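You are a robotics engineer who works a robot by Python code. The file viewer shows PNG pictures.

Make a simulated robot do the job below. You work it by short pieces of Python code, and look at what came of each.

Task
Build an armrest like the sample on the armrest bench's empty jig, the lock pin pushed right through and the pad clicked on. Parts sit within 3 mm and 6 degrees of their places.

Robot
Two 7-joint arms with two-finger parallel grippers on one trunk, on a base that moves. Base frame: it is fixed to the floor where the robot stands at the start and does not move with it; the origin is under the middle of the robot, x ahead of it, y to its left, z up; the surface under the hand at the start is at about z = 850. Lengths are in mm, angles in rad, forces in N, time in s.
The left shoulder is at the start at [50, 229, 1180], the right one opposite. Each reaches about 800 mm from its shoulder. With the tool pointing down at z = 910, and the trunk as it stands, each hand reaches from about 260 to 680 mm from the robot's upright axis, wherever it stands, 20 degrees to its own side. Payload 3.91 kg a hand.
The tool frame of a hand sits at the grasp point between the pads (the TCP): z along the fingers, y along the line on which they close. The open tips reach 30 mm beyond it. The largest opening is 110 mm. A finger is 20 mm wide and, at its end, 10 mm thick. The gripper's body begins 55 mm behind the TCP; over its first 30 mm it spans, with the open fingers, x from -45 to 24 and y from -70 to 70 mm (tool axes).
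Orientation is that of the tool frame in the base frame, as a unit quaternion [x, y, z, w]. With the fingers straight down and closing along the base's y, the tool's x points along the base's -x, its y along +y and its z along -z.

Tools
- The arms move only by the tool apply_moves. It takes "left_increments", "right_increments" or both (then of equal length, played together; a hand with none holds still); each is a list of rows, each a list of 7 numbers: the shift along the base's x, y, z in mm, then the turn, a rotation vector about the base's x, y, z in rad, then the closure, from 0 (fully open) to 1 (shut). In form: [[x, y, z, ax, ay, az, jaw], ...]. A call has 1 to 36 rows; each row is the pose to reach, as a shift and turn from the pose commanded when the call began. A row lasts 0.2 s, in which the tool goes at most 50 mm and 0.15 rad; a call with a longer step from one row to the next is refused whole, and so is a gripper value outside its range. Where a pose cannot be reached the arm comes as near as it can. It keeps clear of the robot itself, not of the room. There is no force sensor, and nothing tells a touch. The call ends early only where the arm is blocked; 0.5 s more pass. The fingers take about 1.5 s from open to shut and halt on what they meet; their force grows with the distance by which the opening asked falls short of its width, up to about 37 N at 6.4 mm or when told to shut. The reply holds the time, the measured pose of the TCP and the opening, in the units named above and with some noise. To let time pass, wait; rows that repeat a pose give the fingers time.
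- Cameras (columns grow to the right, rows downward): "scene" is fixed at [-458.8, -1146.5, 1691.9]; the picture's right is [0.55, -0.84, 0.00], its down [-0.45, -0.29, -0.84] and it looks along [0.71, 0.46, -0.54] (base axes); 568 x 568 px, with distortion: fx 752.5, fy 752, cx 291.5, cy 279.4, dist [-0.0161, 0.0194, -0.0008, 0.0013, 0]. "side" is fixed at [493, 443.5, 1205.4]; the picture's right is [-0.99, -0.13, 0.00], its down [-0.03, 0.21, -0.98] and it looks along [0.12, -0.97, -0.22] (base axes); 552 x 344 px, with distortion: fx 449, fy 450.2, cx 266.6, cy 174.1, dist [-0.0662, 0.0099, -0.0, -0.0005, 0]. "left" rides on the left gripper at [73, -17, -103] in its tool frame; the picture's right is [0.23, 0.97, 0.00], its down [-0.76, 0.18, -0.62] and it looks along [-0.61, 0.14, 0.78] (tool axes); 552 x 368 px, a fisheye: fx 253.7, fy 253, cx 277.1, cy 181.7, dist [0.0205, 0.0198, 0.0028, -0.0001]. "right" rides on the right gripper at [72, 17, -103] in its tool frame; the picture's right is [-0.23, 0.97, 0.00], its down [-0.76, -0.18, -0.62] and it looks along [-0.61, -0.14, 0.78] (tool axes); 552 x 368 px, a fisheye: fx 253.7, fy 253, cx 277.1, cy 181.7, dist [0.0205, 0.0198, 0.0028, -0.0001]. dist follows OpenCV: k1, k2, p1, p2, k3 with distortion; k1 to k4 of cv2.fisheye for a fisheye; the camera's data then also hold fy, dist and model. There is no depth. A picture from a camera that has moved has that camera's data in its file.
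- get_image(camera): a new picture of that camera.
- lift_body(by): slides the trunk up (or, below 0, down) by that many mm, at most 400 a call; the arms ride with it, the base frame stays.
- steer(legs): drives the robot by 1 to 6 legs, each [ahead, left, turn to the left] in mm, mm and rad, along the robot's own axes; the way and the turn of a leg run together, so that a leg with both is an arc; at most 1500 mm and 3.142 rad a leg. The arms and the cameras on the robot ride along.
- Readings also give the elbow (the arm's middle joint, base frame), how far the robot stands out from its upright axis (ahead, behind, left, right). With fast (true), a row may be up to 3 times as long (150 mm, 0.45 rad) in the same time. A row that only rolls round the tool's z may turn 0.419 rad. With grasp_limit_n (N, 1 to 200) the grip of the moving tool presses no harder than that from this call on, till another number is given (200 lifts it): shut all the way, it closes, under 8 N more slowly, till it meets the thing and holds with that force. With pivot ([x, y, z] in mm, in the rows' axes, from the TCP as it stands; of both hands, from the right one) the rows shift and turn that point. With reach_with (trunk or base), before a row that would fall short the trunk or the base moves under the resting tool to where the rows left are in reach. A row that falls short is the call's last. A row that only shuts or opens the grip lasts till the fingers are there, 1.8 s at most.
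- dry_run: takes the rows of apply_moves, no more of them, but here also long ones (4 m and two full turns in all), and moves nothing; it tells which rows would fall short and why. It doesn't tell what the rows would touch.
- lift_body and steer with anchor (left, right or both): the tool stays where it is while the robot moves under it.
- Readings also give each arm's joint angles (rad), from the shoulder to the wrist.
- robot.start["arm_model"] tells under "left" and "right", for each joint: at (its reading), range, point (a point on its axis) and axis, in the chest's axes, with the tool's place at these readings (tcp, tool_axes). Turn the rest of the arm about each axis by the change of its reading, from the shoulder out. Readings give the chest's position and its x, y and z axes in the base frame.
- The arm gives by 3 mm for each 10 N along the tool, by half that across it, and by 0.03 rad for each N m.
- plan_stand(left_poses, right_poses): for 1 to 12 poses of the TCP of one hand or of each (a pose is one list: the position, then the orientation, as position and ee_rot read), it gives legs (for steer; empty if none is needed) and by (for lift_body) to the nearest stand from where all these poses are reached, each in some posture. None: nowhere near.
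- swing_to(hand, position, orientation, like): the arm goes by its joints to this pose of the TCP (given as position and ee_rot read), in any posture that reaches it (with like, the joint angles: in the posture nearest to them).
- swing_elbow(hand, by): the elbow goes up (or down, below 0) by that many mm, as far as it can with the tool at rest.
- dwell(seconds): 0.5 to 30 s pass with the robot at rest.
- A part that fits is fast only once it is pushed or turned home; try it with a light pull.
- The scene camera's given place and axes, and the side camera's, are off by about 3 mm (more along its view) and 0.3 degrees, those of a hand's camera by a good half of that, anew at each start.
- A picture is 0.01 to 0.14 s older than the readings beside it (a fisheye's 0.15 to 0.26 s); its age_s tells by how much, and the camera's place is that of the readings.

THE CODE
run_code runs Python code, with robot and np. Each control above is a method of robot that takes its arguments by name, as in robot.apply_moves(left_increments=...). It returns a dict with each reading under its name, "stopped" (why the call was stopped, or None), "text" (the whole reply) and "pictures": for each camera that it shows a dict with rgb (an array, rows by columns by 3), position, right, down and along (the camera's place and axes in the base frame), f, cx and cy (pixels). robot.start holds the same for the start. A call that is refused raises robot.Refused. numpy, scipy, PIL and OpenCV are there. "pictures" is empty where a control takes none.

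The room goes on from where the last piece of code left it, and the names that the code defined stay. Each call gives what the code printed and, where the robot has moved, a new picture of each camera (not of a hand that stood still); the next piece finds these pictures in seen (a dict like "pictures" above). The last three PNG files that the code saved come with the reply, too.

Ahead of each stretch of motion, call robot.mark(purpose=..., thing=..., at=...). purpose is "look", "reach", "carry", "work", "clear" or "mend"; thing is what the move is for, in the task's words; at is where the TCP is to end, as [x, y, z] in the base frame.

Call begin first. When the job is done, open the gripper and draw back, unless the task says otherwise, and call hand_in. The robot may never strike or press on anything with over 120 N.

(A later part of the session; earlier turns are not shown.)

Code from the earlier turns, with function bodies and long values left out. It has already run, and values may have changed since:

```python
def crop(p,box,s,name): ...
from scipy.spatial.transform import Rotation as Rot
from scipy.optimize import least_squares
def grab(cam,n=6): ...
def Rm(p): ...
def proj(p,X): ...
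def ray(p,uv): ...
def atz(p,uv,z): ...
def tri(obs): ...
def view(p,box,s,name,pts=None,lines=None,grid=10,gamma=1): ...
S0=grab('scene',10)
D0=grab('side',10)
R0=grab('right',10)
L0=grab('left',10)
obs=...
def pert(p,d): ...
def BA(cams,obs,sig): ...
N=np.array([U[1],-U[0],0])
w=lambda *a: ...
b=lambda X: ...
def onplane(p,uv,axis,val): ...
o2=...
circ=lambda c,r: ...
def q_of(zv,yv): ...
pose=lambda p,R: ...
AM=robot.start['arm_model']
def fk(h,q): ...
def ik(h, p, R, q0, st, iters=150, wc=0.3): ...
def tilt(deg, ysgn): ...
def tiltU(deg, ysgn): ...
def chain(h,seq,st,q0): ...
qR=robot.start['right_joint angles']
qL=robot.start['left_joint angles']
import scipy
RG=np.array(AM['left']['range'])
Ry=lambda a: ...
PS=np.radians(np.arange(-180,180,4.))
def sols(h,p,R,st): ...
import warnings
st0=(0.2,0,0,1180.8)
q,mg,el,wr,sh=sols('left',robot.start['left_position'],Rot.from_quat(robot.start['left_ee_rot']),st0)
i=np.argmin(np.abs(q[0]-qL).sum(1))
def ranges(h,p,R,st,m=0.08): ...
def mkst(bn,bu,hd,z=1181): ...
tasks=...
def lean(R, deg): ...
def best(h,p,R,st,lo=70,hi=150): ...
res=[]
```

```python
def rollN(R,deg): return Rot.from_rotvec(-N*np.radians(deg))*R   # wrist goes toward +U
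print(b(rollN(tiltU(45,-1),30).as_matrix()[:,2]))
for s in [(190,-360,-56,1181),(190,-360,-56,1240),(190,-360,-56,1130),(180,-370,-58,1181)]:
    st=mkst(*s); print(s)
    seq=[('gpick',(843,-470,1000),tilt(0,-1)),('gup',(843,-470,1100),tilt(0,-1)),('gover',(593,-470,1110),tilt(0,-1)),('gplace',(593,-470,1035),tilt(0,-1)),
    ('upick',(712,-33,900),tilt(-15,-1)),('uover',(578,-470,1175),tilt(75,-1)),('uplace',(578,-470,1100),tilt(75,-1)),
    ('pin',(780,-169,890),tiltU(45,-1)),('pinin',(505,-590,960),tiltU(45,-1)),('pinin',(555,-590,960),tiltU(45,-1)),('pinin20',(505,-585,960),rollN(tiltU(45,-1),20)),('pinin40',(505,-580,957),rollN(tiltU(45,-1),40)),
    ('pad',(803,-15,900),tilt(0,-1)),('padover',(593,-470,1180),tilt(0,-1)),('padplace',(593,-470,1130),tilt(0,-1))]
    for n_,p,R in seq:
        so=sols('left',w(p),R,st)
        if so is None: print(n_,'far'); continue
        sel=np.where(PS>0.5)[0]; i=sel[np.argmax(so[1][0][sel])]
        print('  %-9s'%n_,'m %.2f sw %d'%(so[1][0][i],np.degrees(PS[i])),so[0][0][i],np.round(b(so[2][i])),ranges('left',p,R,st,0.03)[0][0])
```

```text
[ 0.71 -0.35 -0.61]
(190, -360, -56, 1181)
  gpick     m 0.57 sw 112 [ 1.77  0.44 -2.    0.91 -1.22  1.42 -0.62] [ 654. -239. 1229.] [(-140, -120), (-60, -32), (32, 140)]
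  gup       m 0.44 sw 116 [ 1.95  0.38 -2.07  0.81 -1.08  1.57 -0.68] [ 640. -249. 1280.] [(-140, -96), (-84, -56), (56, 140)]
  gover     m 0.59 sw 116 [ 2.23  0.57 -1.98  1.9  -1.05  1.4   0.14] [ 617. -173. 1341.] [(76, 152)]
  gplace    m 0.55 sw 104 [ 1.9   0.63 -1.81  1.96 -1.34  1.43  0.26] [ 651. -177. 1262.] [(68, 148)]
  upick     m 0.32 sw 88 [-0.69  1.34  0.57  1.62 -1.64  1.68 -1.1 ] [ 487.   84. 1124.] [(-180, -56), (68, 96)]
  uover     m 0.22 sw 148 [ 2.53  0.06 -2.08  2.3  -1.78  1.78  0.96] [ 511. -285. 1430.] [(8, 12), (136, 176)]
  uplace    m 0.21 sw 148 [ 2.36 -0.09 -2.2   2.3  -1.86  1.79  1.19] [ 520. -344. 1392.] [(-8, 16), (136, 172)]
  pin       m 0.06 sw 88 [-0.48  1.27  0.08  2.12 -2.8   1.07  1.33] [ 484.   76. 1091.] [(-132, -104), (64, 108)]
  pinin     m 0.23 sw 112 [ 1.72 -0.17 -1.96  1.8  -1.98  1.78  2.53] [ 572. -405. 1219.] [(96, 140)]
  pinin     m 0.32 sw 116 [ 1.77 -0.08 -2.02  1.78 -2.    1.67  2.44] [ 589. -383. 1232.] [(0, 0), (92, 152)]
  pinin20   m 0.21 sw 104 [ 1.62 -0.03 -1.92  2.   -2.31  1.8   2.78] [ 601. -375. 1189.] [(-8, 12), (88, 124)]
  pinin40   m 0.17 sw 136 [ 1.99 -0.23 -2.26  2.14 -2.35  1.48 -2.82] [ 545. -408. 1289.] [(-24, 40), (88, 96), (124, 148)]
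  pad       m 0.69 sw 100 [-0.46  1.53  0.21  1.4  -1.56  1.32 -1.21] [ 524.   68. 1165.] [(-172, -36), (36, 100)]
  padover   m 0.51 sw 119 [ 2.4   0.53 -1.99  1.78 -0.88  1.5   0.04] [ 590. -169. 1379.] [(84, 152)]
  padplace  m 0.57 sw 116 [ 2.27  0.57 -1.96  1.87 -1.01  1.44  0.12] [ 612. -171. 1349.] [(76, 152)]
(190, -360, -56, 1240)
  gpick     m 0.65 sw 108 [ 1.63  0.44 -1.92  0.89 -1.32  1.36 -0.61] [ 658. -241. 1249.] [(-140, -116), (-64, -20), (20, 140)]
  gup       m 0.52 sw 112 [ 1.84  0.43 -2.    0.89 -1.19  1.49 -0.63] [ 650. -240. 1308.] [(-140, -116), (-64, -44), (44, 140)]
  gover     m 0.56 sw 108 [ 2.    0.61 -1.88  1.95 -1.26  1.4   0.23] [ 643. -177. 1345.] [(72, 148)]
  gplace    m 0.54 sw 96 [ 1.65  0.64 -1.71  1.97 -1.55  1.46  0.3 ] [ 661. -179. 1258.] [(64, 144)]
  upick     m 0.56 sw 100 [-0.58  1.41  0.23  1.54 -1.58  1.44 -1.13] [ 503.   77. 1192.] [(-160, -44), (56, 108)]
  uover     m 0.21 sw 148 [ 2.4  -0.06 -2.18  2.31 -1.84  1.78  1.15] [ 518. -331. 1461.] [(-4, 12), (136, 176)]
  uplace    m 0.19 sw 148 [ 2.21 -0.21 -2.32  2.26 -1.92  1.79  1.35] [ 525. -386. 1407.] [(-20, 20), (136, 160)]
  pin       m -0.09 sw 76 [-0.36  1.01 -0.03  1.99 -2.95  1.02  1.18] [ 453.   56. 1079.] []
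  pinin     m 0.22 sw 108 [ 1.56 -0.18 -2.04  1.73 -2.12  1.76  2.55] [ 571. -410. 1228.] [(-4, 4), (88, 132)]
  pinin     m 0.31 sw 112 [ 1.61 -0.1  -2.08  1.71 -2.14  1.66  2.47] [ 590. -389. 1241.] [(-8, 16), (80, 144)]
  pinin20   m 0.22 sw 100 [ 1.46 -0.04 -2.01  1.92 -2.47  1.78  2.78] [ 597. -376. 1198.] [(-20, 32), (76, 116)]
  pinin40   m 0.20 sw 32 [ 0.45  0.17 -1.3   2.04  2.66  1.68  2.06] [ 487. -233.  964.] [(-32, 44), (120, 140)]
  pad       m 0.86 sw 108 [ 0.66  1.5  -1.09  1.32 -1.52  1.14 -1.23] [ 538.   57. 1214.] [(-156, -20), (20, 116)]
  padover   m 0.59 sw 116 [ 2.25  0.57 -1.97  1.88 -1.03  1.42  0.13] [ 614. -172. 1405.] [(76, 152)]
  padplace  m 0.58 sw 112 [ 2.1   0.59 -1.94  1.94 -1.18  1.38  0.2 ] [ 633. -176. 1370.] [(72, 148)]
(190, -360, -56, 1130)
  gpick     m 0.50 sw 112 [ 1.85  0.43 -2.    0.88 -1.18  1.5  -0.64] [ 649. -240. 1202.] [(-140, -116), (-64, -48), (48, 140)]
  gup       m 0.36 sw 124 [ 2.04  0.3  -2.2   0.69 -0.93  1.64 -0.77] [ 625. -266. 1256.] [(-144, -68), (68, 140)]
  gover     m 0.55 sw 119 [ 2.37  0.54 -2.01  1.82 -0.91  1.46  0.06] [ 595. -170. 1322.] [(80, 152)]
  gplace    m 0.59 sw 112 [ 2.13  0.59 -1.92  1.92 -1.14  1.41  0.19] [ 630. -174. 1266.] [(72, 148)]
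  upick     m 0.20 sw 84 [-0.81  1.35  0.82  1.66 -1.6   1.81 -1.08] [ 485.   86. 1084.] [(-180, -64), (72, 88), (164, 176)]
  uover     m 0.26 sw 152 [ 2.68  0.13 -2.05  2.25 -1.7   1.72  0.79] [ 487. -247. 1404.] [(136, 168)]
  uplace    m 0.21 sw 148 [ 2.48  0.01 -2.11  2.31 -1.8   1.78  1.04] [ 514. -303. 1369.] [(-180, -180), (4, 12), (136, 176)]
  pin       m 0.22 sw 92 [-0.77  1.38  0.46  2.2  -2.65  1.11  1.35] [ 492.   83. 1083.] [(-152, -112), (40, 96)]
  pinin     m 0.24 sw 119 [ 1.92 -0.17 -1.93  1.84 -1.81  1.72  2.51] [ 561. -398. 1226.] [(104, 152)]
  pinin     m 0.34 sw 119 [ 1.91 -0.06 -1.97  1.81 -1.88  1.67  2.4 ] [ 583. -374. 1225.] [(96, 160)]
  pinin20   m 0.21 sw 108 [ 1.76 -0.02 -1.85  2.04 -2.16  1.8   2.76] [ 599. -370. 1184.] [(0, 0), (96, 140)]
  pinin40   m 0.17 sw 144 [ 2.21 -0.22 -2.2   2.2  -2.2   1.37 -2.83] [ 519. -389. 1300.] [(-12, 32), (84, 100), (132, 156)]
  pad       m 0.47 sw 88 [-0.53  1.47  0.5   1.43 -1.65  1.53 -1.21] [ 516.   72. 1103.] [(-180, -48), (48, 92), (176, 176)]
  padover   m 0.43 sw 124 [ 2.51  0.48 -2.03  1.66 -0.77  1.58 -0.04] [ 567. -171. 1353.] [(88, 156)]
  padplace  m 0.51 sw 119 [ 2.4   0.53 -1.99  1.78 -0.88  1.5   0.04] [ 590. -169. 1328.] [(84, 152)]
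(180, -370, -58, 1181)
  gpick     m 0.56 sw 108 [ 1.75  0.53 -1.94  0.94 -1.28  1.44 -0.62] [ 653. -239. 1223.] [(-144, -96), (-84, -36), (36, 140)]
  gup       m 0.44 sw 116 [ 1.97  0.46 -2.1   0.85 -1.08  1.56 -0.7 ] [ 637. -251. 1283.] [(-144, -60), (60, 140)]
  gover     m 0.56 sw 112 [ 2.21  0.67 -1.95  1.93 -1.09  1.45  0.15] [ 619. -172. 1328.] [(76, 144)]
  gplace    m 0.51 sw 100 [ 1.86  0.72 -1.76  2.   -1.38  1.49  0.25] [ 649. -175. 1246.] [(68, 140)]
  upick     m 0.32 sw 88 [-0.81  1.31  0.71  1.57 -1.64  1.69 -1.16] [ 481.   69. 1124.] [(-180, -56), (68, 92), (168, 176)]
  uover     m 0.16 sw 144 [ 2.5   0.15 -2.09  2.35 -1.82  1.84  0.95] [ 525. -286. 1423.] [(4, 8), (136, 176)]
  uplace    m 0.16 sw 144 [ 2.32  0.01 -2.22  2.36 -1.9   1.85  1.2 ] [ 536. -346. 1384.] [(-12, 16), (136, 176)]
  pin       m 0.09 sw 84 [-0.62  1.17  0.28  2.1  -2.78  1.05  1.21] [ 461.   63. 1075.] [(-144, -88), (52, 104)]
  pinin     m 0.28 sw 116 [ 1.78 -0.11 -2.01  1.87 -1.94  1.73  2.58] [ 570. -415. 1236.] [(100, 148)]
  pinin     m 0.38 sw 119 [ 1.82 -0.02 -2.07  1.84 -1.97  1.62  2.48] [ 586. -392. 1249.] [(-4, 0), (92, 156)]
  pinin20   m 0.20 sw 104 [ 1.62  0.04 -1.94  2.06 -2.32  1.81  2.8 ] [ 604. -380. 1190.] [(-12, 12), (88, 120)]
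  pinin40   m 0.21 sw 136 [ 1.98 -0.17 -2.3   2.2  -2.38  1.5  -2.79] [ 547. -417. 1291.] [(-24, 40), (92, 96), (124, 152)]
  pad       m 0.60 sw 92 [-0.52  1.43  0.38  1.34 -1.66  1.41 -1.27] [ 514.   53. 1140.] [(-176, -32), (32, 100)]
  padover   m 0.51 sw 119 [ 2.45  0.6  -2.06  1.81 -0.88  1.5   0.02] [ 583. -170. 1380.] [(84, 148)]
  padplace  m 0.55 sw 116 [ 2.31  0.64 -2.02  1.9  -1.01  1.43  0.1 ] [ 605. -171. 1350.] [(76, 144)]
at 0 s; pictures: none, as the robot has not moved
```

```python
def best(h,p,R,st,lo=60,hi=155):
    s=sols(h,w(p),R,st)
    if s is None: return -1,None
    sel=(PS>=np.radians(lo))&(PS<=np.radians(hi)); m=np.minimum(s[1][0][sel],(1.57-s[0][0][sel,1])); 
    m=np.minimum(np.minimum(m,np.r_[m[2:],m[-1],m[-1]]),np.r_[m[0],m[0],m[:-2]]); i=np.argmax(m)
    return min(m[i],(s[0][0,0,3]-0.5)),np.degrees(PS[sel][i])
res=[]
for bn in (150,175,200,225):
  for bu in (-270,-300,-330,-360):
    for hd in (-40,-44,-48,-52,-56):
      for zc in (1181,1140):
        st=mkst(bn,bu,hd,zc); grp={}
        def g(name,opts):
            grp[name]=max(((min(best('left',p,R,st)[0] for p,R in seq),k) for k,seq in opts.items()))
        g('guard',{l:[(p,lean(tilt(0,-1),l)) for p in[(843,-470,1000),(843,-470,1080),(593,-470,1110),(593,-470,1035)]] for l in(0,15,30)})
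        g('U',{(t,l):[((712,-33,900),lean(tilt(t,-1),l)),((578,-470,1175),lean(tilt(90+t,-1),l)),((578,-470,1100),lean(tilt(90+t,-1),l))] for t in(-15,) for l in (0,15,30)})
        g('pin',{(t,r):[((780,-169,890),tiltU(t,-1)),((505,-590,960),rollN(tiltU(t,-1),r)),((555,-590,960),rollN(tiltU(t,-1),r))] for t in(45,) for r in (0,20)})
        g('pad',{l:[(p,lean(tilt(0,-1),l)) for p in[(803,-15,900),(593,-470,1180),(593,-470,1130)]] for l in(0,)})
        res.append((min(v[0] for v in grp.values()),(bn,bu,hd,zc),{k:(round(float(v[0]),2),v[1]) for k,v in grp.items()}))
res.sort(key=lambda r:-r[0])
for r in res[:25]: print(round(r[0],2),r[1],r[2])
```

```text
0.19 (175, -270, -56, 1140) {'guard': (0.21, 30), 'U': (0.22, (-15, 30)), 'pin': (0.19, (45, 20)), 'pad': (0.21, 0)}
0.17 (175, -300, -52, 1140) {'guard': (0.19, 30), 'U': (0.17, (-15, 30)), 'pin': (0.2, (45, 20)), 'pad': (0.24, 0)}
0.16 (175, -360, -44, 1181) {'guard': (0.16, 30), 'U': (0.2, (-15, 15)), 'pin': (0.16, (45, 20)), 'pad': (0.41, 0)}
0.16 (200, -270, -56, 1140) {'guard': (0.42, 30), 'U': (0.2, (-15, 30)), 'pin': (0.16, (45, 20)), 'pad': (0.19, 0)}
0.15 (200, -360, -44, 1140) {'guard': (0.35, 30), 'U': (0.19, (-15, 0)), 'pin': (0.15, (45, 20)), 'pad': (0.3, 0)}
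0.15 (150, -360, -52, 1181) {'guard': (0.26, 30), 'U': (0.17, (-15, 0)), 'pin': (0.15, (45, 20)), 'pad': (0.32, 0)}
0.15 (175, -300, -56, 1140) {'guard': (0.35, 30), 'U': (0.16, (-15, 15)), 'pin': (0.15, (45, 20)), 'pad': (0.2, 0)}
0.15 (175, -330, -56, 1140) {'guard': (0.42, 30), 'U': (0.15, (-15, 15)), 'pin': (0.15, (45, 20)), 'pad': (0.19, 0)}
0.15 (175, -360, -48, 1140) {'guard': (0.28, 30), 'U': (0.15, (-15, 0)), 'pin': (0.2, (45, 20)), 'pad': (0.28, 0)}
0.15 (175, -330, -48, 1140) {'guard': (0.15, 30), 'U': (0.19, (-15, 0)), 'pin': (0.2, (45, 20)), 'pad': (0.29, 0)}
0.15 (200, -300, -52, 1140) {'guard': (0.41, 30), 'U': (0.16, (-15, 15)), 'pin': (0.15, (45, 20)), 'pad': (0.2, 0)}
0.14 (200, -330, -48, 1140) {'guard': (0.38, 30), 'U': (0.14, (-15, 15)), 'pin': (0.15, (45, 20)), 'pad': (0.24, 0)}
0.14 (200, -330, -52, 1140) {'guard': (0.41, 30), 'U': (0.15, (-15, 15)), 'pin': (0.14, (45, 20)), 'pad': (0.21, 0)}
0.14 (175, -330, -52, 1140) {'guard': (0.32, 30), 'U': (0.14, (-15, 15)), 'pin': (0.17, (45, 20)), 'pad': (0.23, 0)}
0.13 (175, -330, -48, 1181) {'guard': (0.22, 30), 'U': (0.22, (-15, 15)), 'pin': (0.13, (45, 20)), 'pad': (0.35, 0)}
0.13 (150, -330, -56, 1140) {'guard': (0.24, 30), 'U': (0.13, (-15, 15)), 'pin': (0.17, (45, 20)), 'pad': (0.21, 0)}
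0.13 (200, -360, -40, 1181) {'guard': (0.24, 30), 'U': (0.21, (-15, 15)), 'pin': (0.13, (45, 20)), 'pad': (0.44, 0)}
0.13 (150, -330, -52, 1181) {'guard': (0.13, 30), 'U': (0.2, (-15, 15)), 'pin': (0.16, (45, 20)), 'pad': (0.33, 0)}
0.13 (175, -360, -48, 1181) {'guard': (0.34, 30), 'U': (0.19, (-15, 0)), 'pin': (0.13, (45, 20)), 'pad': (0.33, 0)}
0.13 (150, -330, -56, 1181) {'guard': (0.3, 30), 'U': (0.18, (-15, 15)), 'pin': (0.13, (45, 20)), 'pad': (0.29, 0)}
0.13 (150, -300, -56, 1181) {'guard': (0.18, 30), 'U': (0.21, (-15, 15)), 'pin': (0.13, (45, 20)), 'pad': (0.29, 0)}
0.13 (200, -360, -40, 1140) {'guard': (0.18, 30), 'U': (0.21, (-15, 15)), 'pin': (0.13, (45, 20)), 'pad': (0.42, 0)}
0.13 (200, -300, -56, 1140) {'guard': (0.43, 30), 'U': (0.2, (-15, 15)), 'pin': (0.13, (45, 20)), 'pad': (0.2, 0)}
0.13 (150, -360, -56, 1181) {'guard': (0.4, 30), 'U': (0.14, (-15, 0)), 'pin': (0.13, (45, 20)), 'pad': (0.3, 0)}
0.12 (150, -360, -52, 1140) {'guard': (0.19, 30), 'U': (0.12, (-15, 15)), 'pin': (0.2, (45, 20)), 'pad': (0.27, 0)}
at 0 s; pictures: none, as the robot has not moved
```

```python
tgt=w(180,-355,0)[:2]; th_=np.radians(-47)
c,s=np.cos(-th_/2),np.sin(-th_/2); v=np.array([[c,-s],[s,c]])@tgt*(th_/2)/np.sin(th_/2)
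print(tgt,v)
robot.mark(purpose='reach',thing='side guard',at=[float(x) for x in w(563,-520,1167)])
r=robot.steer(legs=[[float(v[0]),float(v[1]),float(th_)]])
print(r['text'])
```

```text
[  14.49 -397.76] [ 176.82 -369.26]
t: 3.9
left_position: [294.4, -705.5, 1167.7]
left_ee_rot: [0.399, 0.917, 0.0, 0.0]
left_opening: 109.8
left_joint angles: [2.049, 0.211, -1.606, 1.51, -1.107, 1.662, -1.827]
left_elbow: [437.6, -441.8, 1322.1]
right_position: [-101.1, -963.2, 1173.0]
right_ee_rot: [0.399, 0.917, -0.001, 0.001]
right_opening: 109.9
right_joint angles: [1.785, -0.168, 1.19, 1.761, 1.265, 1.927, 1.452]
right_elbow: [109.7, -784.4, 1254.3]
trunk travel left (down, up): [-400.0, 103.0]
robot x, y, heading: [15.0, -393.7, -0.823]
stands out: [461.0, 295.0, 330.0, 545.0]
chest position: [17.2, -393.5, 1178.7]
chest axes: [[0.6804, -0.7328, 0.0003], [0.7328, 0.6804, -0.0003], [0.0001, 0.0004, 1.0]]
at 4 s; pictures: scene, right, left, side
```

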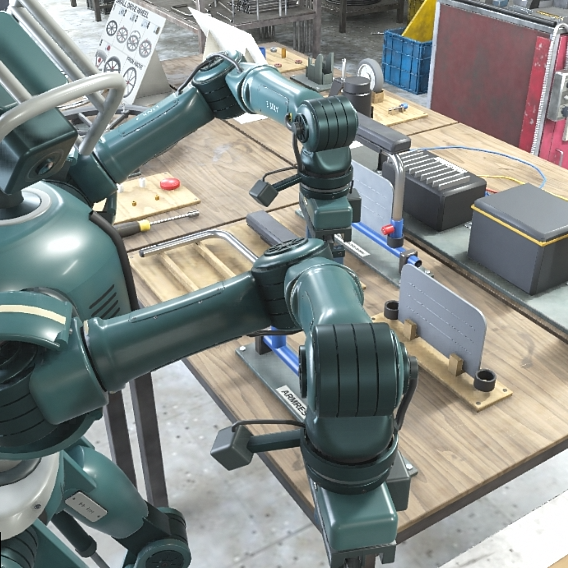

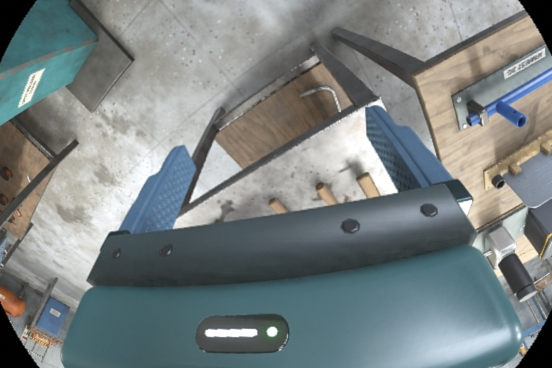

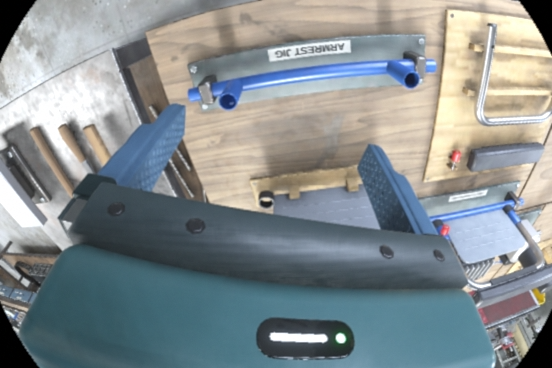

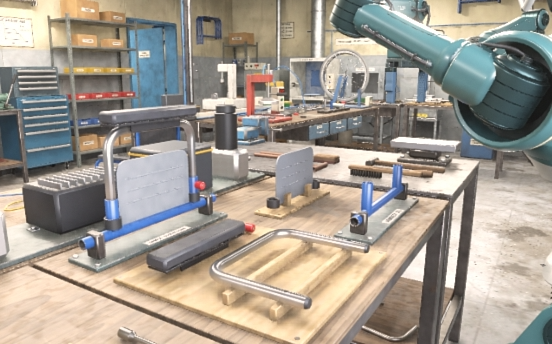

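```python
L1=grab('left',12); R1=grab('right',12)
for uv in[(380,98),(188,211),(414,76),(280,150)]: print(uv,onplane(R1,uv,2,850))
for uv in[(133,60),(93,112),(77,141)]: print('floor',uv,onplane(R1,uv,2,0))
view(L1,(175,20,315,130),8,'a.png')
view(L1,(370,0,552,190),6,'b.png')
view(L1,(240,150,400,230),7,'c.png')
```

```text
(380, 98) [ 478.96 -803.65  850.  ]
(188, 211) [  478.12 -1306.38   850.  ]
(414, 76) [ 473.35 -726.16  850.  ]
(280, 150) [  468.23 -1019.74   850.  ]
floor (133, 60) [  -36.63 -1608.63     0.  ]
floor (93, 112) [  -35.78 -2078.17     0.  ]
floor (77, 141) [  -16.48 -2388.26     0.  ]
at 4 s; pictures: a.png, b.png, c.png
```

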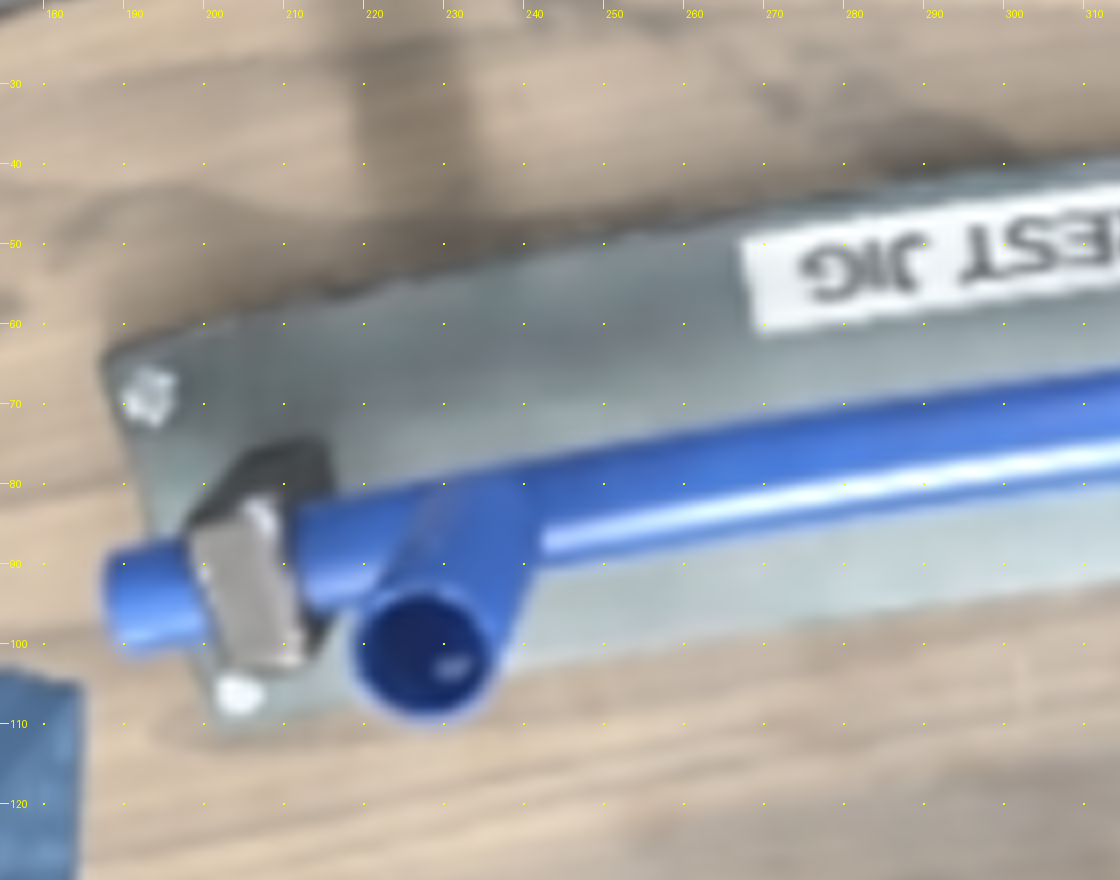

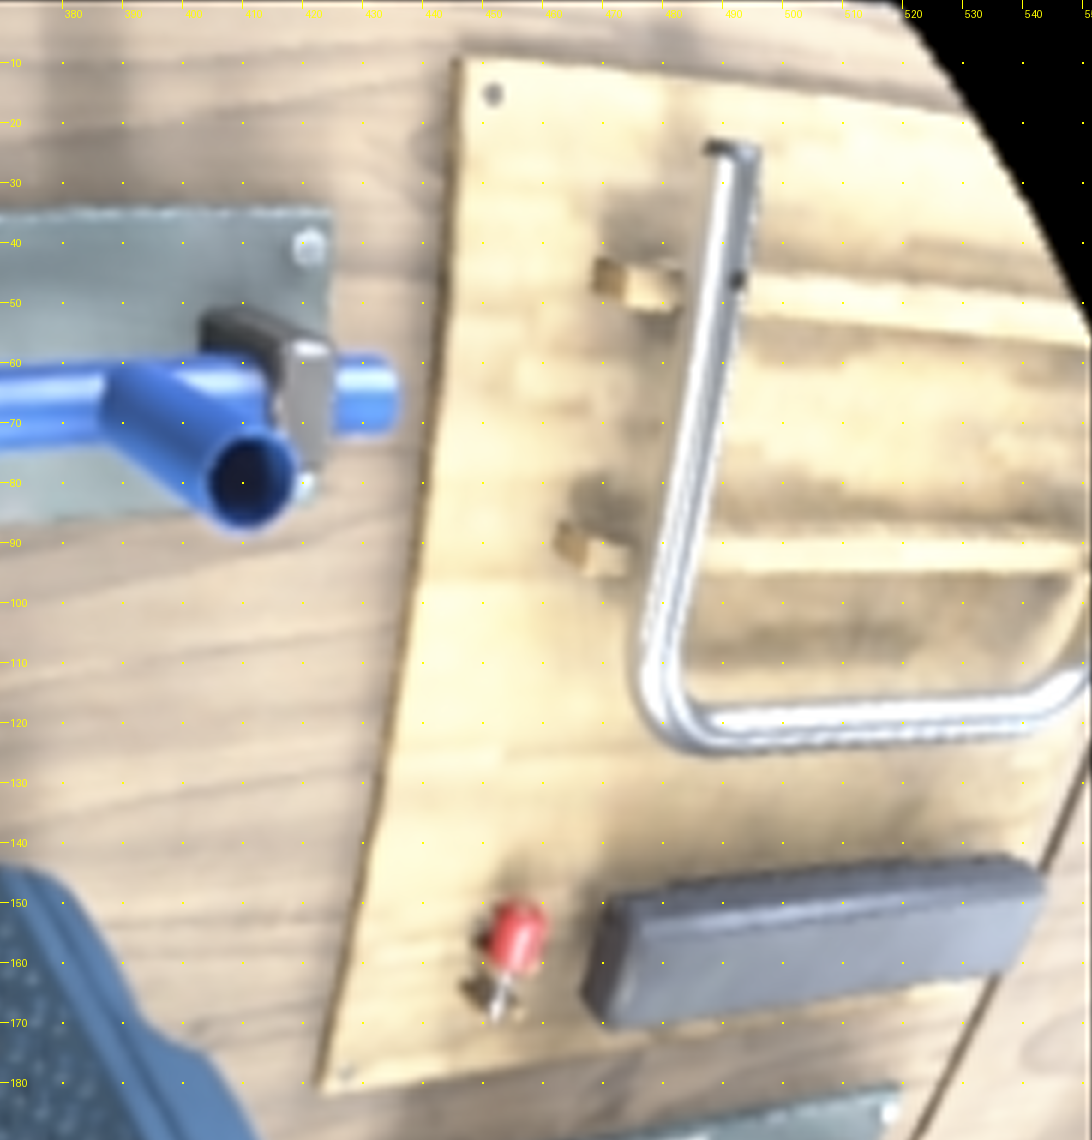

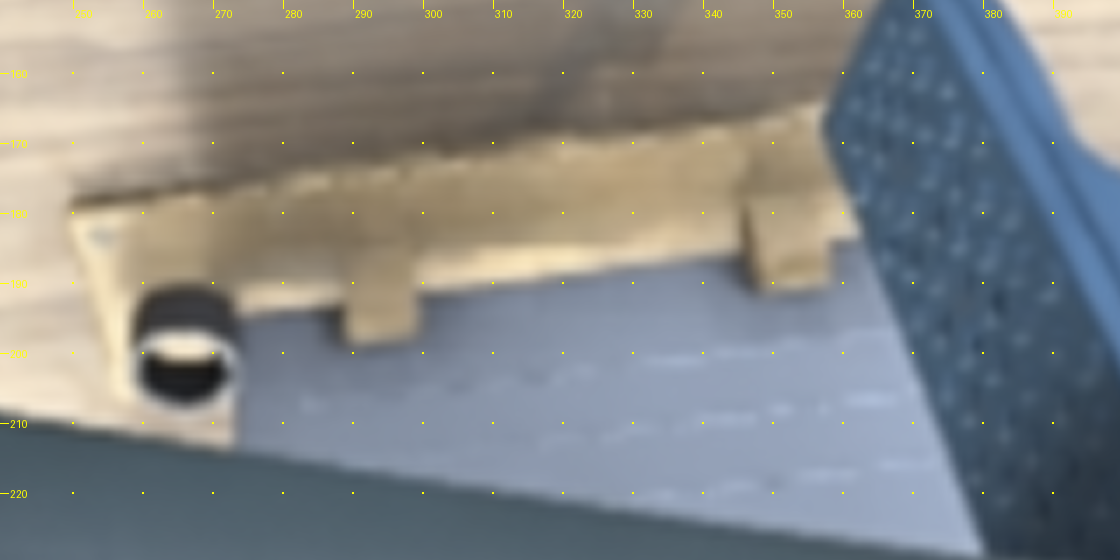

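```python
st=(16.5,-393.6,-0.8226,1180.)
def toW(x): return Rot.from_rotvec([0,0,st[2]]).apply(x)+[st[0],st[1],st[3]]
for qq in ([0.35,0.05,0.9,1.45,2.0,1.2,1.45],[0.3,0.1,1.0,1.5,2.4,1.3,1.45],[0.2,0.15,1.0,1.3,2.4,1.0,1.45],[0.15,0.15,1.1,1.5,2.3,1.1,1.45]):
    x,R,pts,axs=fk('right',np.array(qq)); print(qq,'tcp',b(toW(x)),'el',b(toW(pts[3])),'wr',b(toW(pts[5])),'z',R[:,2])
qq=np.array([0.15,0.15,1.1,1.5,2.3,1.1,1.45])
for t in np.linspace(0,1,7):
    x,R,pts,axs=fk('right',np.array(qR)*(1-t)+qq*t); print(round(t,2),'tcp',b(toW(x)),'el',b(toW(pts[3])),'wr',b(toW(pts[5])))
```

```text
[0.35, 0.05, 0.9, 1.45, 2.0, 1.2, 1.45] tcp [  209.83 -1059.5    815.41] el [ 236.25 -654.74  894.2 ] wr [ 320.99 -942.37  915.52] z [-0.31 -0.79 -0.53]
[0.3, 0.1, 1.0, 1.5, 2.4, 1.3, 1.45] tcp [  183.8  -1049.14   776.61] el [ 214.6  -663.74  890.16] wr [ 264.83 -958.36  922.53] z [-0.21 -0.6  -0.77]
[0.2, 0.15, 1.0, 1.3, 2.4, 1.0, 1.45] tcp [  158.1  -1074.07   722.61] el [ 181.06 -666.47  884.24] wr [ 236.19 -960.36  853.28] z [-0.15 -0.71 -0.69]
[0.15, 0.15, 1.1, 1.5, 2.3, 1.1, 1.45] tcp [   75.66 -1069.28   791.37] el [ 165.32 -661.07  880.95] wr [ 186.96 -960.29  900.15] z [-0.32 -0.75 -0.57]
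0.0 tcp [ 310.21 -917.27 1173.38] el [ 429.61 -664.26 1252.91] wr [ 310.52 -917.21 1363.38]
0.17 tcp [ 304.76 -965.02 1099.05] el [ 432.57 -683.09 1169.66] wr [ 340.61 -945.2  1284.59]
0.33 tcp [  284.28 -1004.44  1024.57] el [ 413.7  -692.99 1086.73] wr [ 350.35 -964.87 1198.26]
0.5 tcp [  249.73 -1034.72   953.37] el [ 374.01 -694.34 1010.87] wr [ 338.61 -975.72 1110.59]
0.67 tcp [  202.35 -1055.46   888.69] el [ 316.3  -688.23  948.25] wr [ 305.86 -977.92 1027.89]
0.83 tcp [  143.67 -1066.75   833.67] el [ 244.9  -676.41  903.82] wr [ 254.14 -972.31  956.05]
1.0 tcp [   75.66 -1069.28   791.37] el [ 165.32 -661.07  880.95] wr [ 186.96 -960.29  900.15]
at 4 s; pictures: none, as the robot has not moved
```

```python
qq=[0.3,0.1,1.0,1.5,2.3,1.3,1.45]
x,R,pts,axs=fk('right',np.array(qq)); p=toW(x); Rw=Rot.from_rotvec([0,0,st[2]])*Rot.from_matrix(R)
robot.mark(purpose='clear',thing='idle right arm, away from the jig',at=[float(v) for v in p])
r=robot.swing_to(hand='right',position=[float(v) for v in p],orientation=[float(v) for v in Rw.as_quat()],like=qq)
print(r['text'])
```

```text
t: 7.3
left_position: [295.0, -706.3, 1167.8]
left_ee_rot: [0.399, 0.917, 0.001, 0.0]
left_opening: 109.8
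left_joint angles: [2.049, 0.211, -1.607, 1.511, -1.108, 1.662, -1.827]
left_elbow: [437.6, -441.8, 1322.1]
right_position: [-288.4, -1024.7, 785.9]
right_ee_rot: [0.057, 0.925, -0.144, -0.347]
right_opening: 109.9
right_joint angles: [0.311, 0.093, 1.021, 1.504, 2.295, 1.285, 1.433]
right_elbow: [-81.2, -695.8, 892.3]
trunk travel left (down, up): [-400.0, 103.0]
robot x, y, heading: [14.9, -394.0, -0.823]
stands out: [462.0, 295.0, 330.0, 718.0]
chest position: [18.0, -393.6, 1180.4]
chest axes: [[0.6802, -0.733, 0.0], [0.733, 0.6802, 0.0], [0.0, 0.0, 1.0]]
at 7 s; pictures: scene, right, side
```

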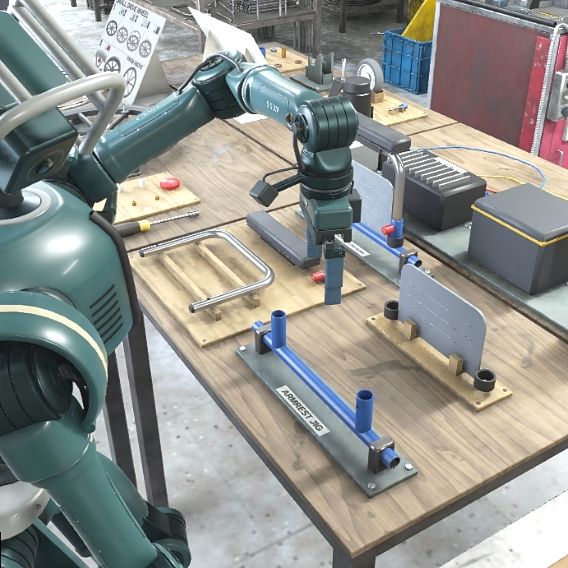

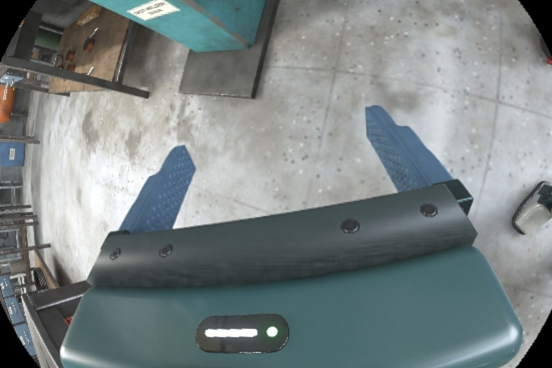

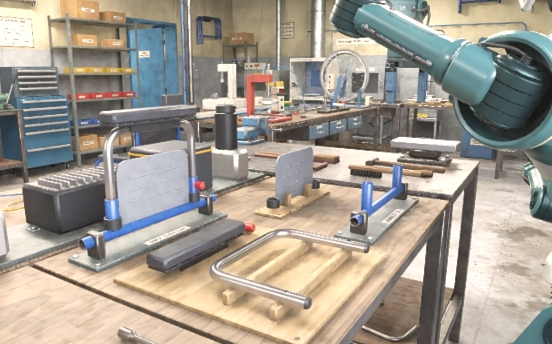

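```python
def pertc(p,d):   # offset given in the camera's own axes
    q=dict(p); M=Rm(p); q['position']=p['position']+M.T@d[:3]
    R=Rot.from_rotvec(M.T@d[3:]).as_matrix()
    for k in['right','down','along']: q[k]=R@p[k]
    return q
views={'S':(S0,'scene'),'D':(D0,'side'),'R':(R0,'right'),'L':(L0,'left'),'L1':(L1,'left')}
obs.update({k:dict(v) for k,v in o2.items() if k in('sA','sB','sknob','padA','padB','chA','chB','knob','tip')})
obs['bolt3']={'S':(408.2,466.0)}; obs['b3']={'S':(359.6,284.1)}
for k,uv in dict(sockB=(227.7,101.1),bolt2=(193.2,69.1),bolt3=(204.4,106.4),sockA=(411.1,79.9),bolt1=(421.1,40.8),b1=(451.6,15.3),h1=(492.4,46.1),b3=(427.3,178.6),tip=(452.4,169.6),ringB=(265.9,202.4),gs2=(254.4,183.3)).items(): obs[k]['L1']=uv
def BA2(views,obs):
    names=[k for k in obs if len(obs[k])>1]; vn=list(views); mn=['scene','side','left','right']
    sg={'scene':(2.5,0.004),'side':(2.5,0.004),'left':(1.4,0.0025),'right':(1.4,0.0025)}
    X0=np.array([tri([(views[c][0],uv) for c,uv in obs[k].items()])[0] for k in names])
    hv=[v for v in vn if views[v][1] in('left','right')]; n0=24+6*len(hv)
    def cs(x):
        o={}
        for v in vn:
            d=x[6*mn.index(views[v][1]):][:6].copy()
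            if v in hv: d=d+x[24+6*hv.index(v):][:6]
            o[v]=pertc(views[v][0],d)
        return o
    def f(x):
        c=cs(x); X=x[n0:].reshape(-1,3); r=[]
        for v in vn:
            idx=[i for i,k in enumerate(names) if v in obs[k]]
            if idx: r+=list(((proj(c[v],X[idx])-np.array([obs[names[i]][v] for i in idx]))/0.3).ravel())
        for i,m in enumerate(mn): r+=list(x[6*i:6*i+3]/sg[m][0])+list(x[6*i+3:6*i+6]/sg[m][1])
        for i in range(len(hv)): r+=list(x[24+6*i:][:3]/0.3)+list(x[24+6*i+3:][:3]/0.0005)
        return np.array(r)
    s=least_squares(f,np.r_[np.zeros(n0),X0.ravel()],x_scale='jac',loss='soft_l1'); x=s.x
    return cs(x),dict(zip(names,x[n0:].reshape(-1,3))),{m:x[6*i:6*i+6] for i,m in enumerate(mn)}
C,W,MO=BA2(views,obs)
for c in MO: print(c,MO[c][:3],np.degrees(MO[c][3:]))
for k in W: print(k,b(W[k]),{c:tuple(np.round(proj(C[c],W[k])[0]-uv,1).tolist()) for c,uv in obs[k].items()})
S,D=C['S'],C['D']
```

```text
scene [2.08 0.49 8.46] [-0.15  0.05  0.29]
side [0.07 0.32 7.  ] [-0.13 -0.07 -0.08]
left [-0.35  1.88  1.05] [-0.17 -0.16  0.09]
right [ 0.46 -0.18 -1.77] [-0.2   0.15 -0.17]
sockA [ 593.48 -346.83  965.85] {'S': (-0.1, 0.1), 'D': (-0.1, 0.0), 'R': (-0.1, 0.2), 'L1': (0.0, -0.1)}
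sockB [ 593.3  -586.5   966.09] {'S': (-0.0, -0.0), 'D': (0.1, 0.0), 'R': (0.1, -0.1), 'L1': (-0.0, 0.2)}
bolt1 [ 558.68 -278.1   863.86] {'S': (-0.0, -0.1), 'D': (-0.5, -0.0), 'R': (0.1, -0.3), 'L': (-0.1, -0.0), 'L1': (-0.1, 0.0)}
bolt2 [ 559.06 -655.91  863.75] {'S': (0.2, -0.1), 'D': (0.1, 0.1), 'R': (-0.0, -0.3), 'L1': (0.0, -0.0)}
bolt4 [ 627.52 -278.18  863.91] {'D': (-0.2, -0.0), 'R': (0.0, -0.3), 'L': (-0.1, 0.1)}
endA [ 592.92 -274.02  895.25] {'D': (-0.1, -0.1), 'L': (0.0, -0.1)}
b1 [ 513.27 -217.1   860.69] {'S': (0.1, 0.0), 'R': (-0.2, -0.2), 'L': (0.2, 0.4), 'D': (0.1, -0.1), 'L1': (0.2, -0.2)}
b2 [512.79 131.88 861.56] {'S': (0.1, 0.0), 'R': (0.0, 0.1), 'L': (0.1, 0.1), 'D': (0.2, 0.0)}
h1 [ 556.82 -152.46  899.03] {'S': (-0.0, -0.1), 'R': (-0.2, -0.1), 'L': (0.1, -0.1), 'L1': (0.1, 0.1)}
h2 [556.35  87.7  899.74] {'S': (0.2, -0.5), 'R': (-0.0, -0.0), 'D': (0.1, 0.1)}
ringA [ 841.73 -346.51  891.69] {'S': (-0.0, 0.2), 'D': (0.1, 0.0), 'R': (0.1, 0.5)}
ringB [ 842.74 -587.4   891.41] {'S': (-0.3, 0.4), 'R': (0.0, 0.7), 'L1': (-0.1, 0.2)}
gs1 [ 812.8  -327.7   860.01] {'S': (0.1, 0.2), 'R': (0.5, 0.4), 'D': (0.4, -0.1)}
gs2 [ 812.98 -607.23  860.69] {'S': (-0.0, -0.0), 'R': (0.1, -0.0), 'L1': (-0.1, 0.1)}
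sA [969.47  52.96 964.74] {'S': (0.1, -0.5), 'D': (0.1, 0.3)}
sB [ 971.24 -191.12  964.8 ] {'S': (0.0, -0.0), 'D': (0.0, 0.0)}
sknob [ 940.33 -188.65  946.29] {'S': (0.1, -0.2), 'D': (0.1, 0.2)}
padA [780.44 100.66 876.58] {'D': (-0.1, -0.2), 'S': (-0.1, 0.4)}
padB [ 780.82 -129.45  877.1 ] {'D': (-0.2, -0.0), 'S': (0.0, -0.2), 'L': (-0.0, -1.0)}
chA [789.05  55.74 861.49] {'D': (-0.1, -0.2), 'S': (-0.1, 0.3)}
chB [789.12 -84.41 861.68] {'D': (0.0, 0.0), 'S': (0.0, -0.0)}
knob [ 783.33 -166.48  876.95] {'D': (-0.1, -0.1), 'S': (-0.1, 0.1)}
tip [ 831.85 -168.51  876.57] {'S': (-0.4, -0.0), 'L': (-0.1, 0.7), 'L1': (-1.1, -0.1)}
bolt3 [ 627.26 -656.12  864.09] {'S': (0.2, -0.1), 'L1': (0.0, -0.3)}
b3 [ 863.12 -217.48  860.34] {'S': (-0.0, 0.0), 'L1': (0.0, 0.0)}
at 7 s; pictures: none, as the robot has not moved
```

```python
def ringpts(c,r,ax=(0,0,1),n=48):
    ax=np.array(ax,float); ax/=np.linalg.norm(ax); e1=np.cross(ax,[0,1,0] if abs(ax[1])<0.9 else [1,0,0]); e1/=np.linalg.norm(e1); e2=np.cross(ax,e1)
    t=np.linspace(0,2*np.pi,n); return w(np.array(c)+r*(np.outer(np.cos(t),e1)+np.outer(np.sin(t),e2)))
def cylwire(p,a,c,r):
    a=np.array(a,float);c=np.array(c,float); ax=c-a; ax/=np.linalg.norm(ax)
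    o=b(p['position'])-a; o-=ax*(o@ax); d=np.linalg.norm(o); o/=d; s=np.cross(ax,o); k=r/d
    out=[ringpts(a,r,ax),ringpts(c,r,ax)]
    for sg in(1,-1):
        off=r*(k*o+sg*np.sqrt(1-k*k)*s); out.append(w(np.linspace(a+off,c+off,10)))
    return out
def guardwire(p,cA,cB,top=108.5,Ro=17,Ri=13.3,h=20):
    cA=np.array(cA,float);cB=np.array(cB,float); L=[]
    for c in(cA,cB): L+=cylwire(p,c,c-[0,0,h],Ro)+[ringpts(c,Ri)]
    e=(cA-cB)/np.linalg.norm(cA-cB); a=cA-e*17; c=cB+e*17
    L.append(w(np.r_[np.linspace(a-[0,0,h],a+[0,0,top],10),np.linspace(a+[0,0,top],c+[0,0,top],10),np.linspace(c+[0,0,top],c-[0,0,h],10),np.linspace(c-[0,0,h],a-[0,0,h],10)]))
    return L
gA,gB=b(W['ringA']),b(W['ringB'])
view(S,(375,255,505,400),7,'a.png',lines=guardwire(S,gA,gB),grid=0)
view(D,(255,140,330,220),12,'b.png',lines=guardwire(D,gA,gB),grid=0)
sA,sB=b(W['sA']),b(W['sB'])
view(S,(310,140,420,255),9,'c.png',lines=guardwire(S,sA-[0,0,40],sB-[0,0,40])+cylwire(S,sA,sA-[0,0,60],12.5)+cylwire(S,sB,sB-[0,0,60],12.5),grid=0)
```

```text
at 7 s; pictures: a.png, b.png, c.png
```

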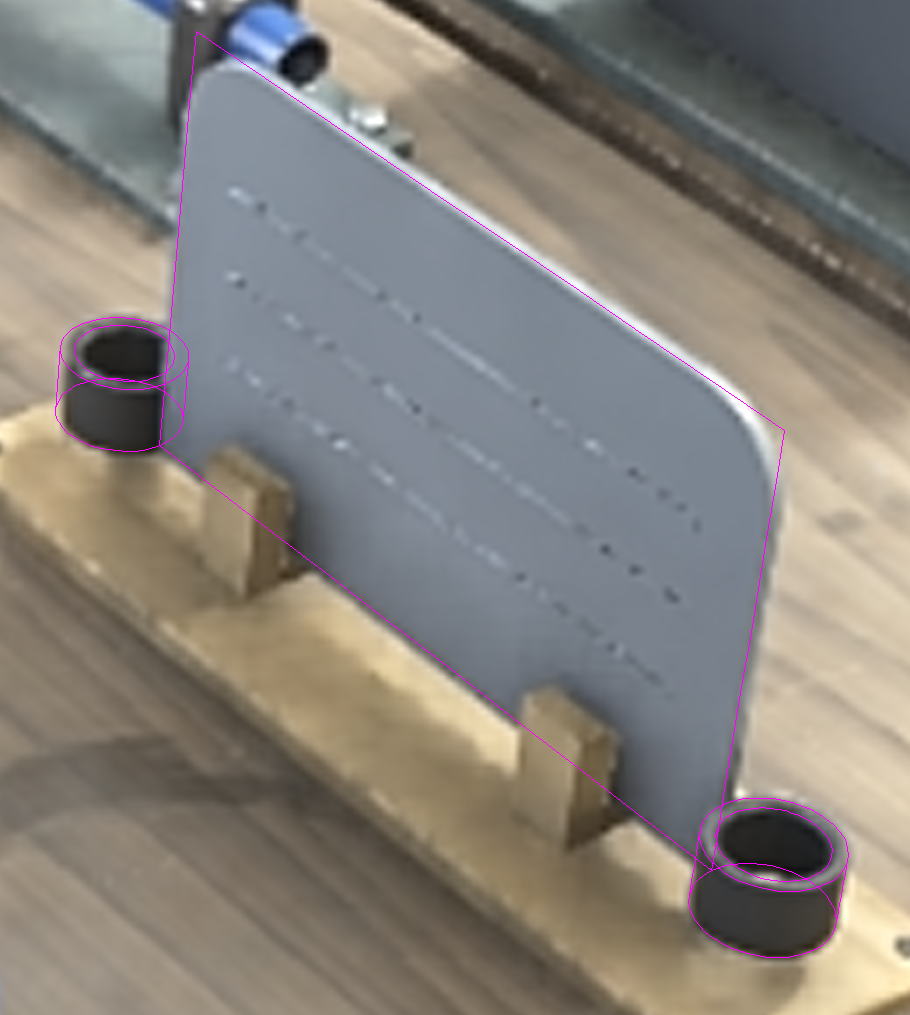

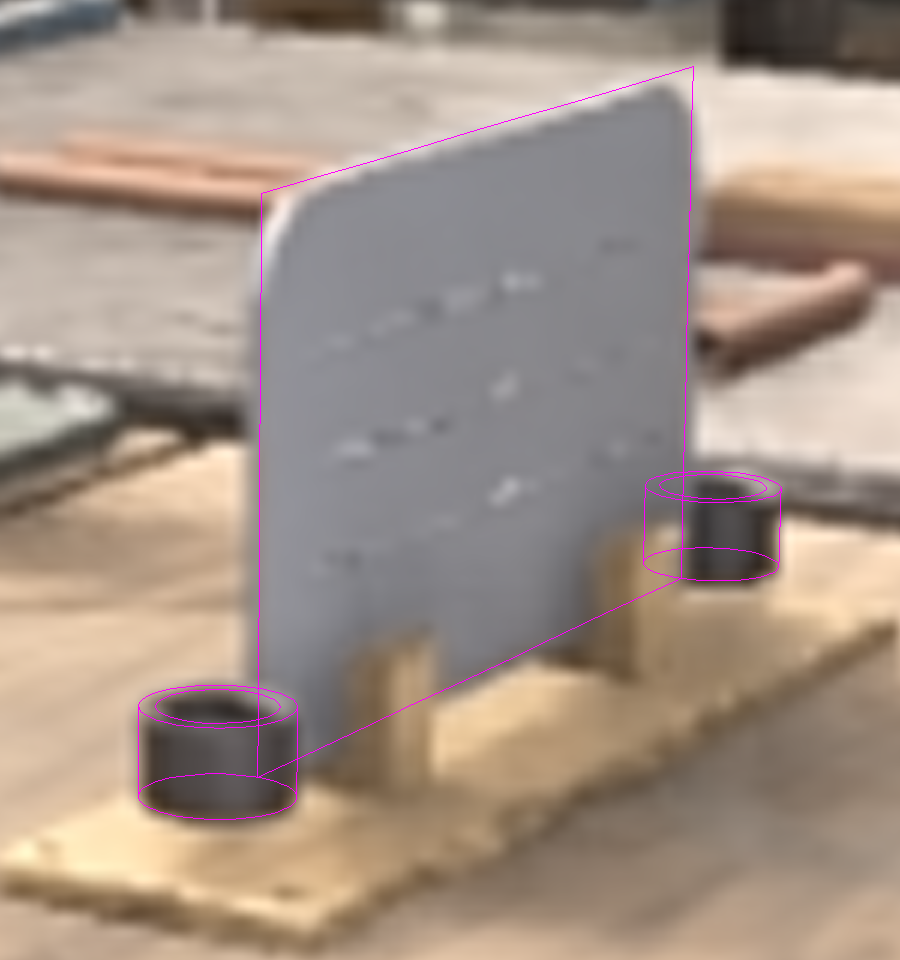

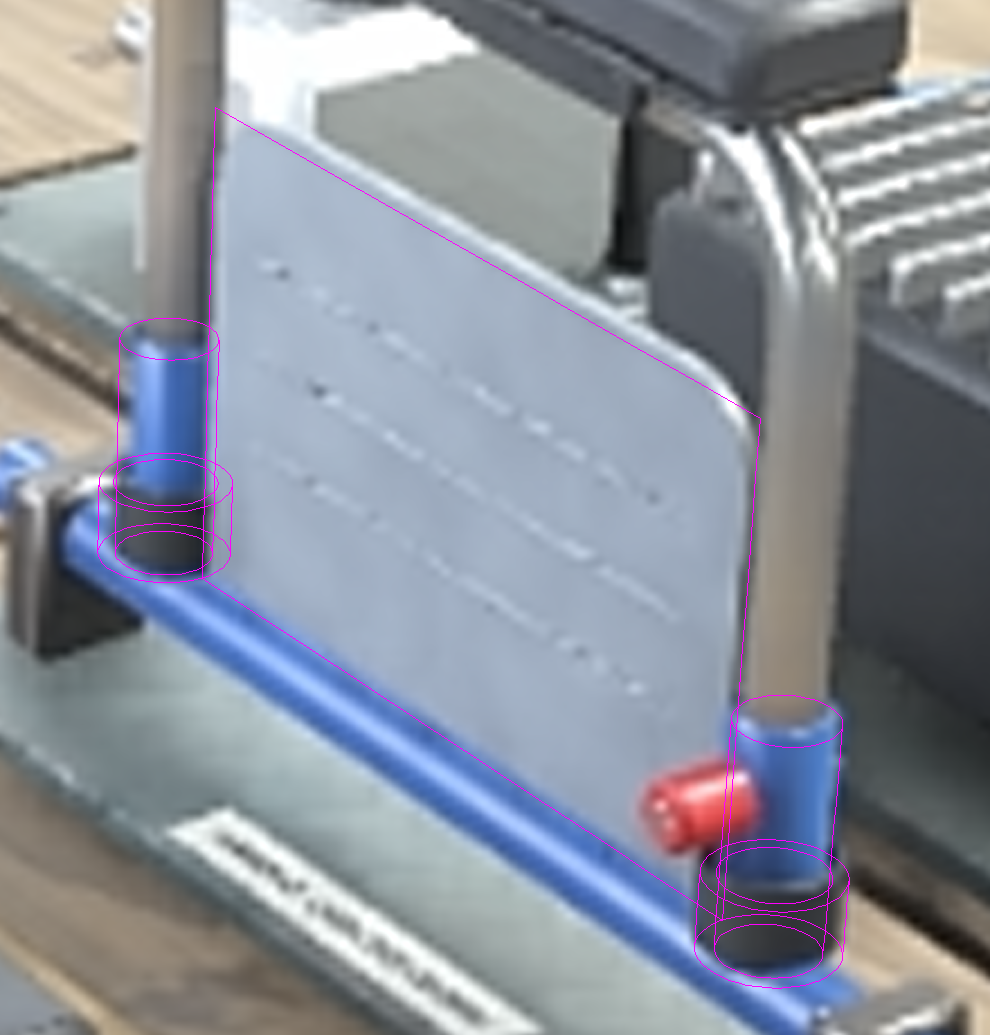

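```python
print(robot.start['left_position'],robot.start['left_ee_rot'])
p=robot.start['pictures']['left']; Rt=Rot.from_quat(robot.start['left_ee_rot']).as_matrix()
print(Rt.T@(p['position']-robot.start['left_position']),'\n',np.round(Rm(p)@Rt,4).tolist())
p=robot.start['pictures']['right']; Rt=Rot.from_quat(robot.start['right_ee_rot']).as_matrix()
print(Rt.T@(p['position']-robot.start['right_position']),'\n',np.round(Rm(p)@Rt,4).tolist())
ps=[robot.get_image(camera='left')['pictures']['left'] for i in range(8)]
print(np.array([p['position'] for p in ps])); print(np.array([p['along'] for p in ps]).tolist())
print(np.round(Rm(L0)@np.diag([-1,1,-1]),4).tolist(),L0['position'],R0['position'])
```

```text
[417.3, -10.2, 1167.4] [-0.001, 1.0, 0.0, -0.001]
[  73.04  -16.15 -102.05] 
 [[0.2267, 0.974, 0.001], [-0.7611, 0.1778, -0.6239], [-0.6078, 0.1407, 0.7815]]
[  71.4   18.3 -102.7] 
 [[-0.228, 0.9737, 0.001], [-0.7614, -0.1777, -0.6235], [-0.6069, -0.1429, 0.7818]]
[[ 231.7 -665.4 1271.2]
 [ 231.7 -665.4 1271.2]
 [ 231.7 -665.4 1271.2]
 [ 231.7 -665.4 1271.2]
 [ 231.7 -665.4 1271.2]
 [ 231.7 -665.4 1271.2]
 [ 231.7 -665.4 1271.2]
 [ 231.7 -665.4 1271.2]]
[[0.5179, -0.3489, -0.781], [0.5179, -0.3489, -0.781], [0.5179, -0.3489, -0.781], [0.5179, -0.3489, -0.781], [0.5179, -0.3489, -0.781], [0.5179, -0.3489, -0.781], [0.5179, -0.3489, -0.781], [0.5179, -0.3489, -0.781]]
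[[0.2286, 0.9735, 0.0005], [-0.7619, 0.1793, -0.6223], [-0.6059, 0.1419, 0.7827]] [ 344.5  -26.5 1269.6] [ 265.  -456.2 1276.9]
at 7 s; pictures: none, as the robot has not moved
```

```python
from scipy.spatial.transform import Slerp
from scipy.interpolate import PchipInterpolator
class H: pass
hand=H(); hand.p=np.array([294.7,-705.9,1167.8]); hand.R=Rot.from_rotvec([0,0,-0.8226])*Rot.from_quat([0,1,0,0]); hand.j=0.0
J=lambda mm: 1-mm/110.
def plan(wps,v=38,wv=0.12,nmin=2,smooth=True):
    """wps: list of (bench pos, Rot or None, jaw or None); smooth path through them, eased at both ends"""
    P=[hand.p];Rs=[hand.R];Js=[hand.j]
    for p,R,j in wps:
        P.append(w(p)); Rs.append(Rs[-1] if R is None else R); Js.append(Js[-1] if j is None else j)
    P=np.array(P); seg=[max(np.linalg.norm(P[i+1]-P[i])/v,(Rs[i+1]*Rs[i].inv()).magnitude()/wv,abs(Js[i+1]-Js[i])/0.14,0.3) for i in range(len(P)-1)]
    T=np.r_[0,np.cumsum(seg)]; n=max(nmin,int(np.ceil(T[-1]))+(1 if T[-1]>2 else 0))
    Pb=b(P); f=PchipInterpolator(T,Pb) if (smooth and len(P)>2) else (lambda t:np.array([np.interp(t,T,Pb[:,k]) for k in range(3)]).T)
    sl=Slerp(T,Rot.concatenate(Rs))
    while True:
        sp=np.ones(n)
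        if n>=4: sp[0]=0.55; sp[-1]=0.45
        t=np.minimum(np.cumsum(sp)/sp.sum()*T[-1],T[-1])
        pp=w(f(t)); rr=sl(t); jj=np.interp(t,T,Js)
        dp=np.linalg.norm(np.diff(np.r_[[hand.p],pp],axis=0),axis=1).max()
        ra=Rot.concatenate([hand.R,rr]); dr=(ra[1:]*ra[:-1].inv()).magnitude().max()
        if dp<49 and dr<0.146: break
        n+=1
    rows=np.c_[pp-hand.p,(rr*hand.R.inv()).as_rotvec(),jj]
    return rows
def show(r):
    p=np.array(r['left_position']); R=Rot.from_quat(r['left_ee_rot'])
    print('t',r['t'],'stopped',r['stopped'],'| tcp',b(p),'cmd',b(hand.p),'err',b(p-hand.p),'roterr(deg)',np.degrees(b((R*hand.R.inv()).as_rotvec())),'open',r['left_opening'])
    print('   q',r['left_joint angles'],'elbow',b(r['left_elbow']),'chest z',r['chest position'][2])
def run(rows,**kw):
    rows=np.array(rows,float); r=robot.apply_moves(left_increments=rows.tolist(),**kw)
    hand.p=hand.p+rows[-1,:3]; hand.R=Rot.from_rotvec(rows[-1,3:6])*hand.R; hand.j=rows[-1,6]
    hand.last=r; show(r)
    if r['stopped']: print(r['text'])
    return r
def dry(rows): 
    r=robot.dry_run(left_increments=np.array(rows).tolist()); print(len(rows),'rows:',r['text'])
mark=lambda pu,th,at: robot.mark(purpose=pu,thing=th,at=[float(round(x,1)) for x in w(at)])
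RG_=lean(tilt(0,-1),30); print(b(RG_.as_matrix().T))
zt=b(RG_.as_matrix()[:,2]); gp=np.array([842.2,-461,995.])
pre=gp-zt*55
rows=plan([(pre,RG_,J(45))])
dry(rows); print(pre)
```

```text
[[-0.   -0.87  0.5 ]
 [-1.    0.    0.  ]
 [-0.   -0.5  -0.87]]
18 rows: every row is in reach
[ 842.2  -433.5  1042.63]
at 7 s; pictures: scene, side
```

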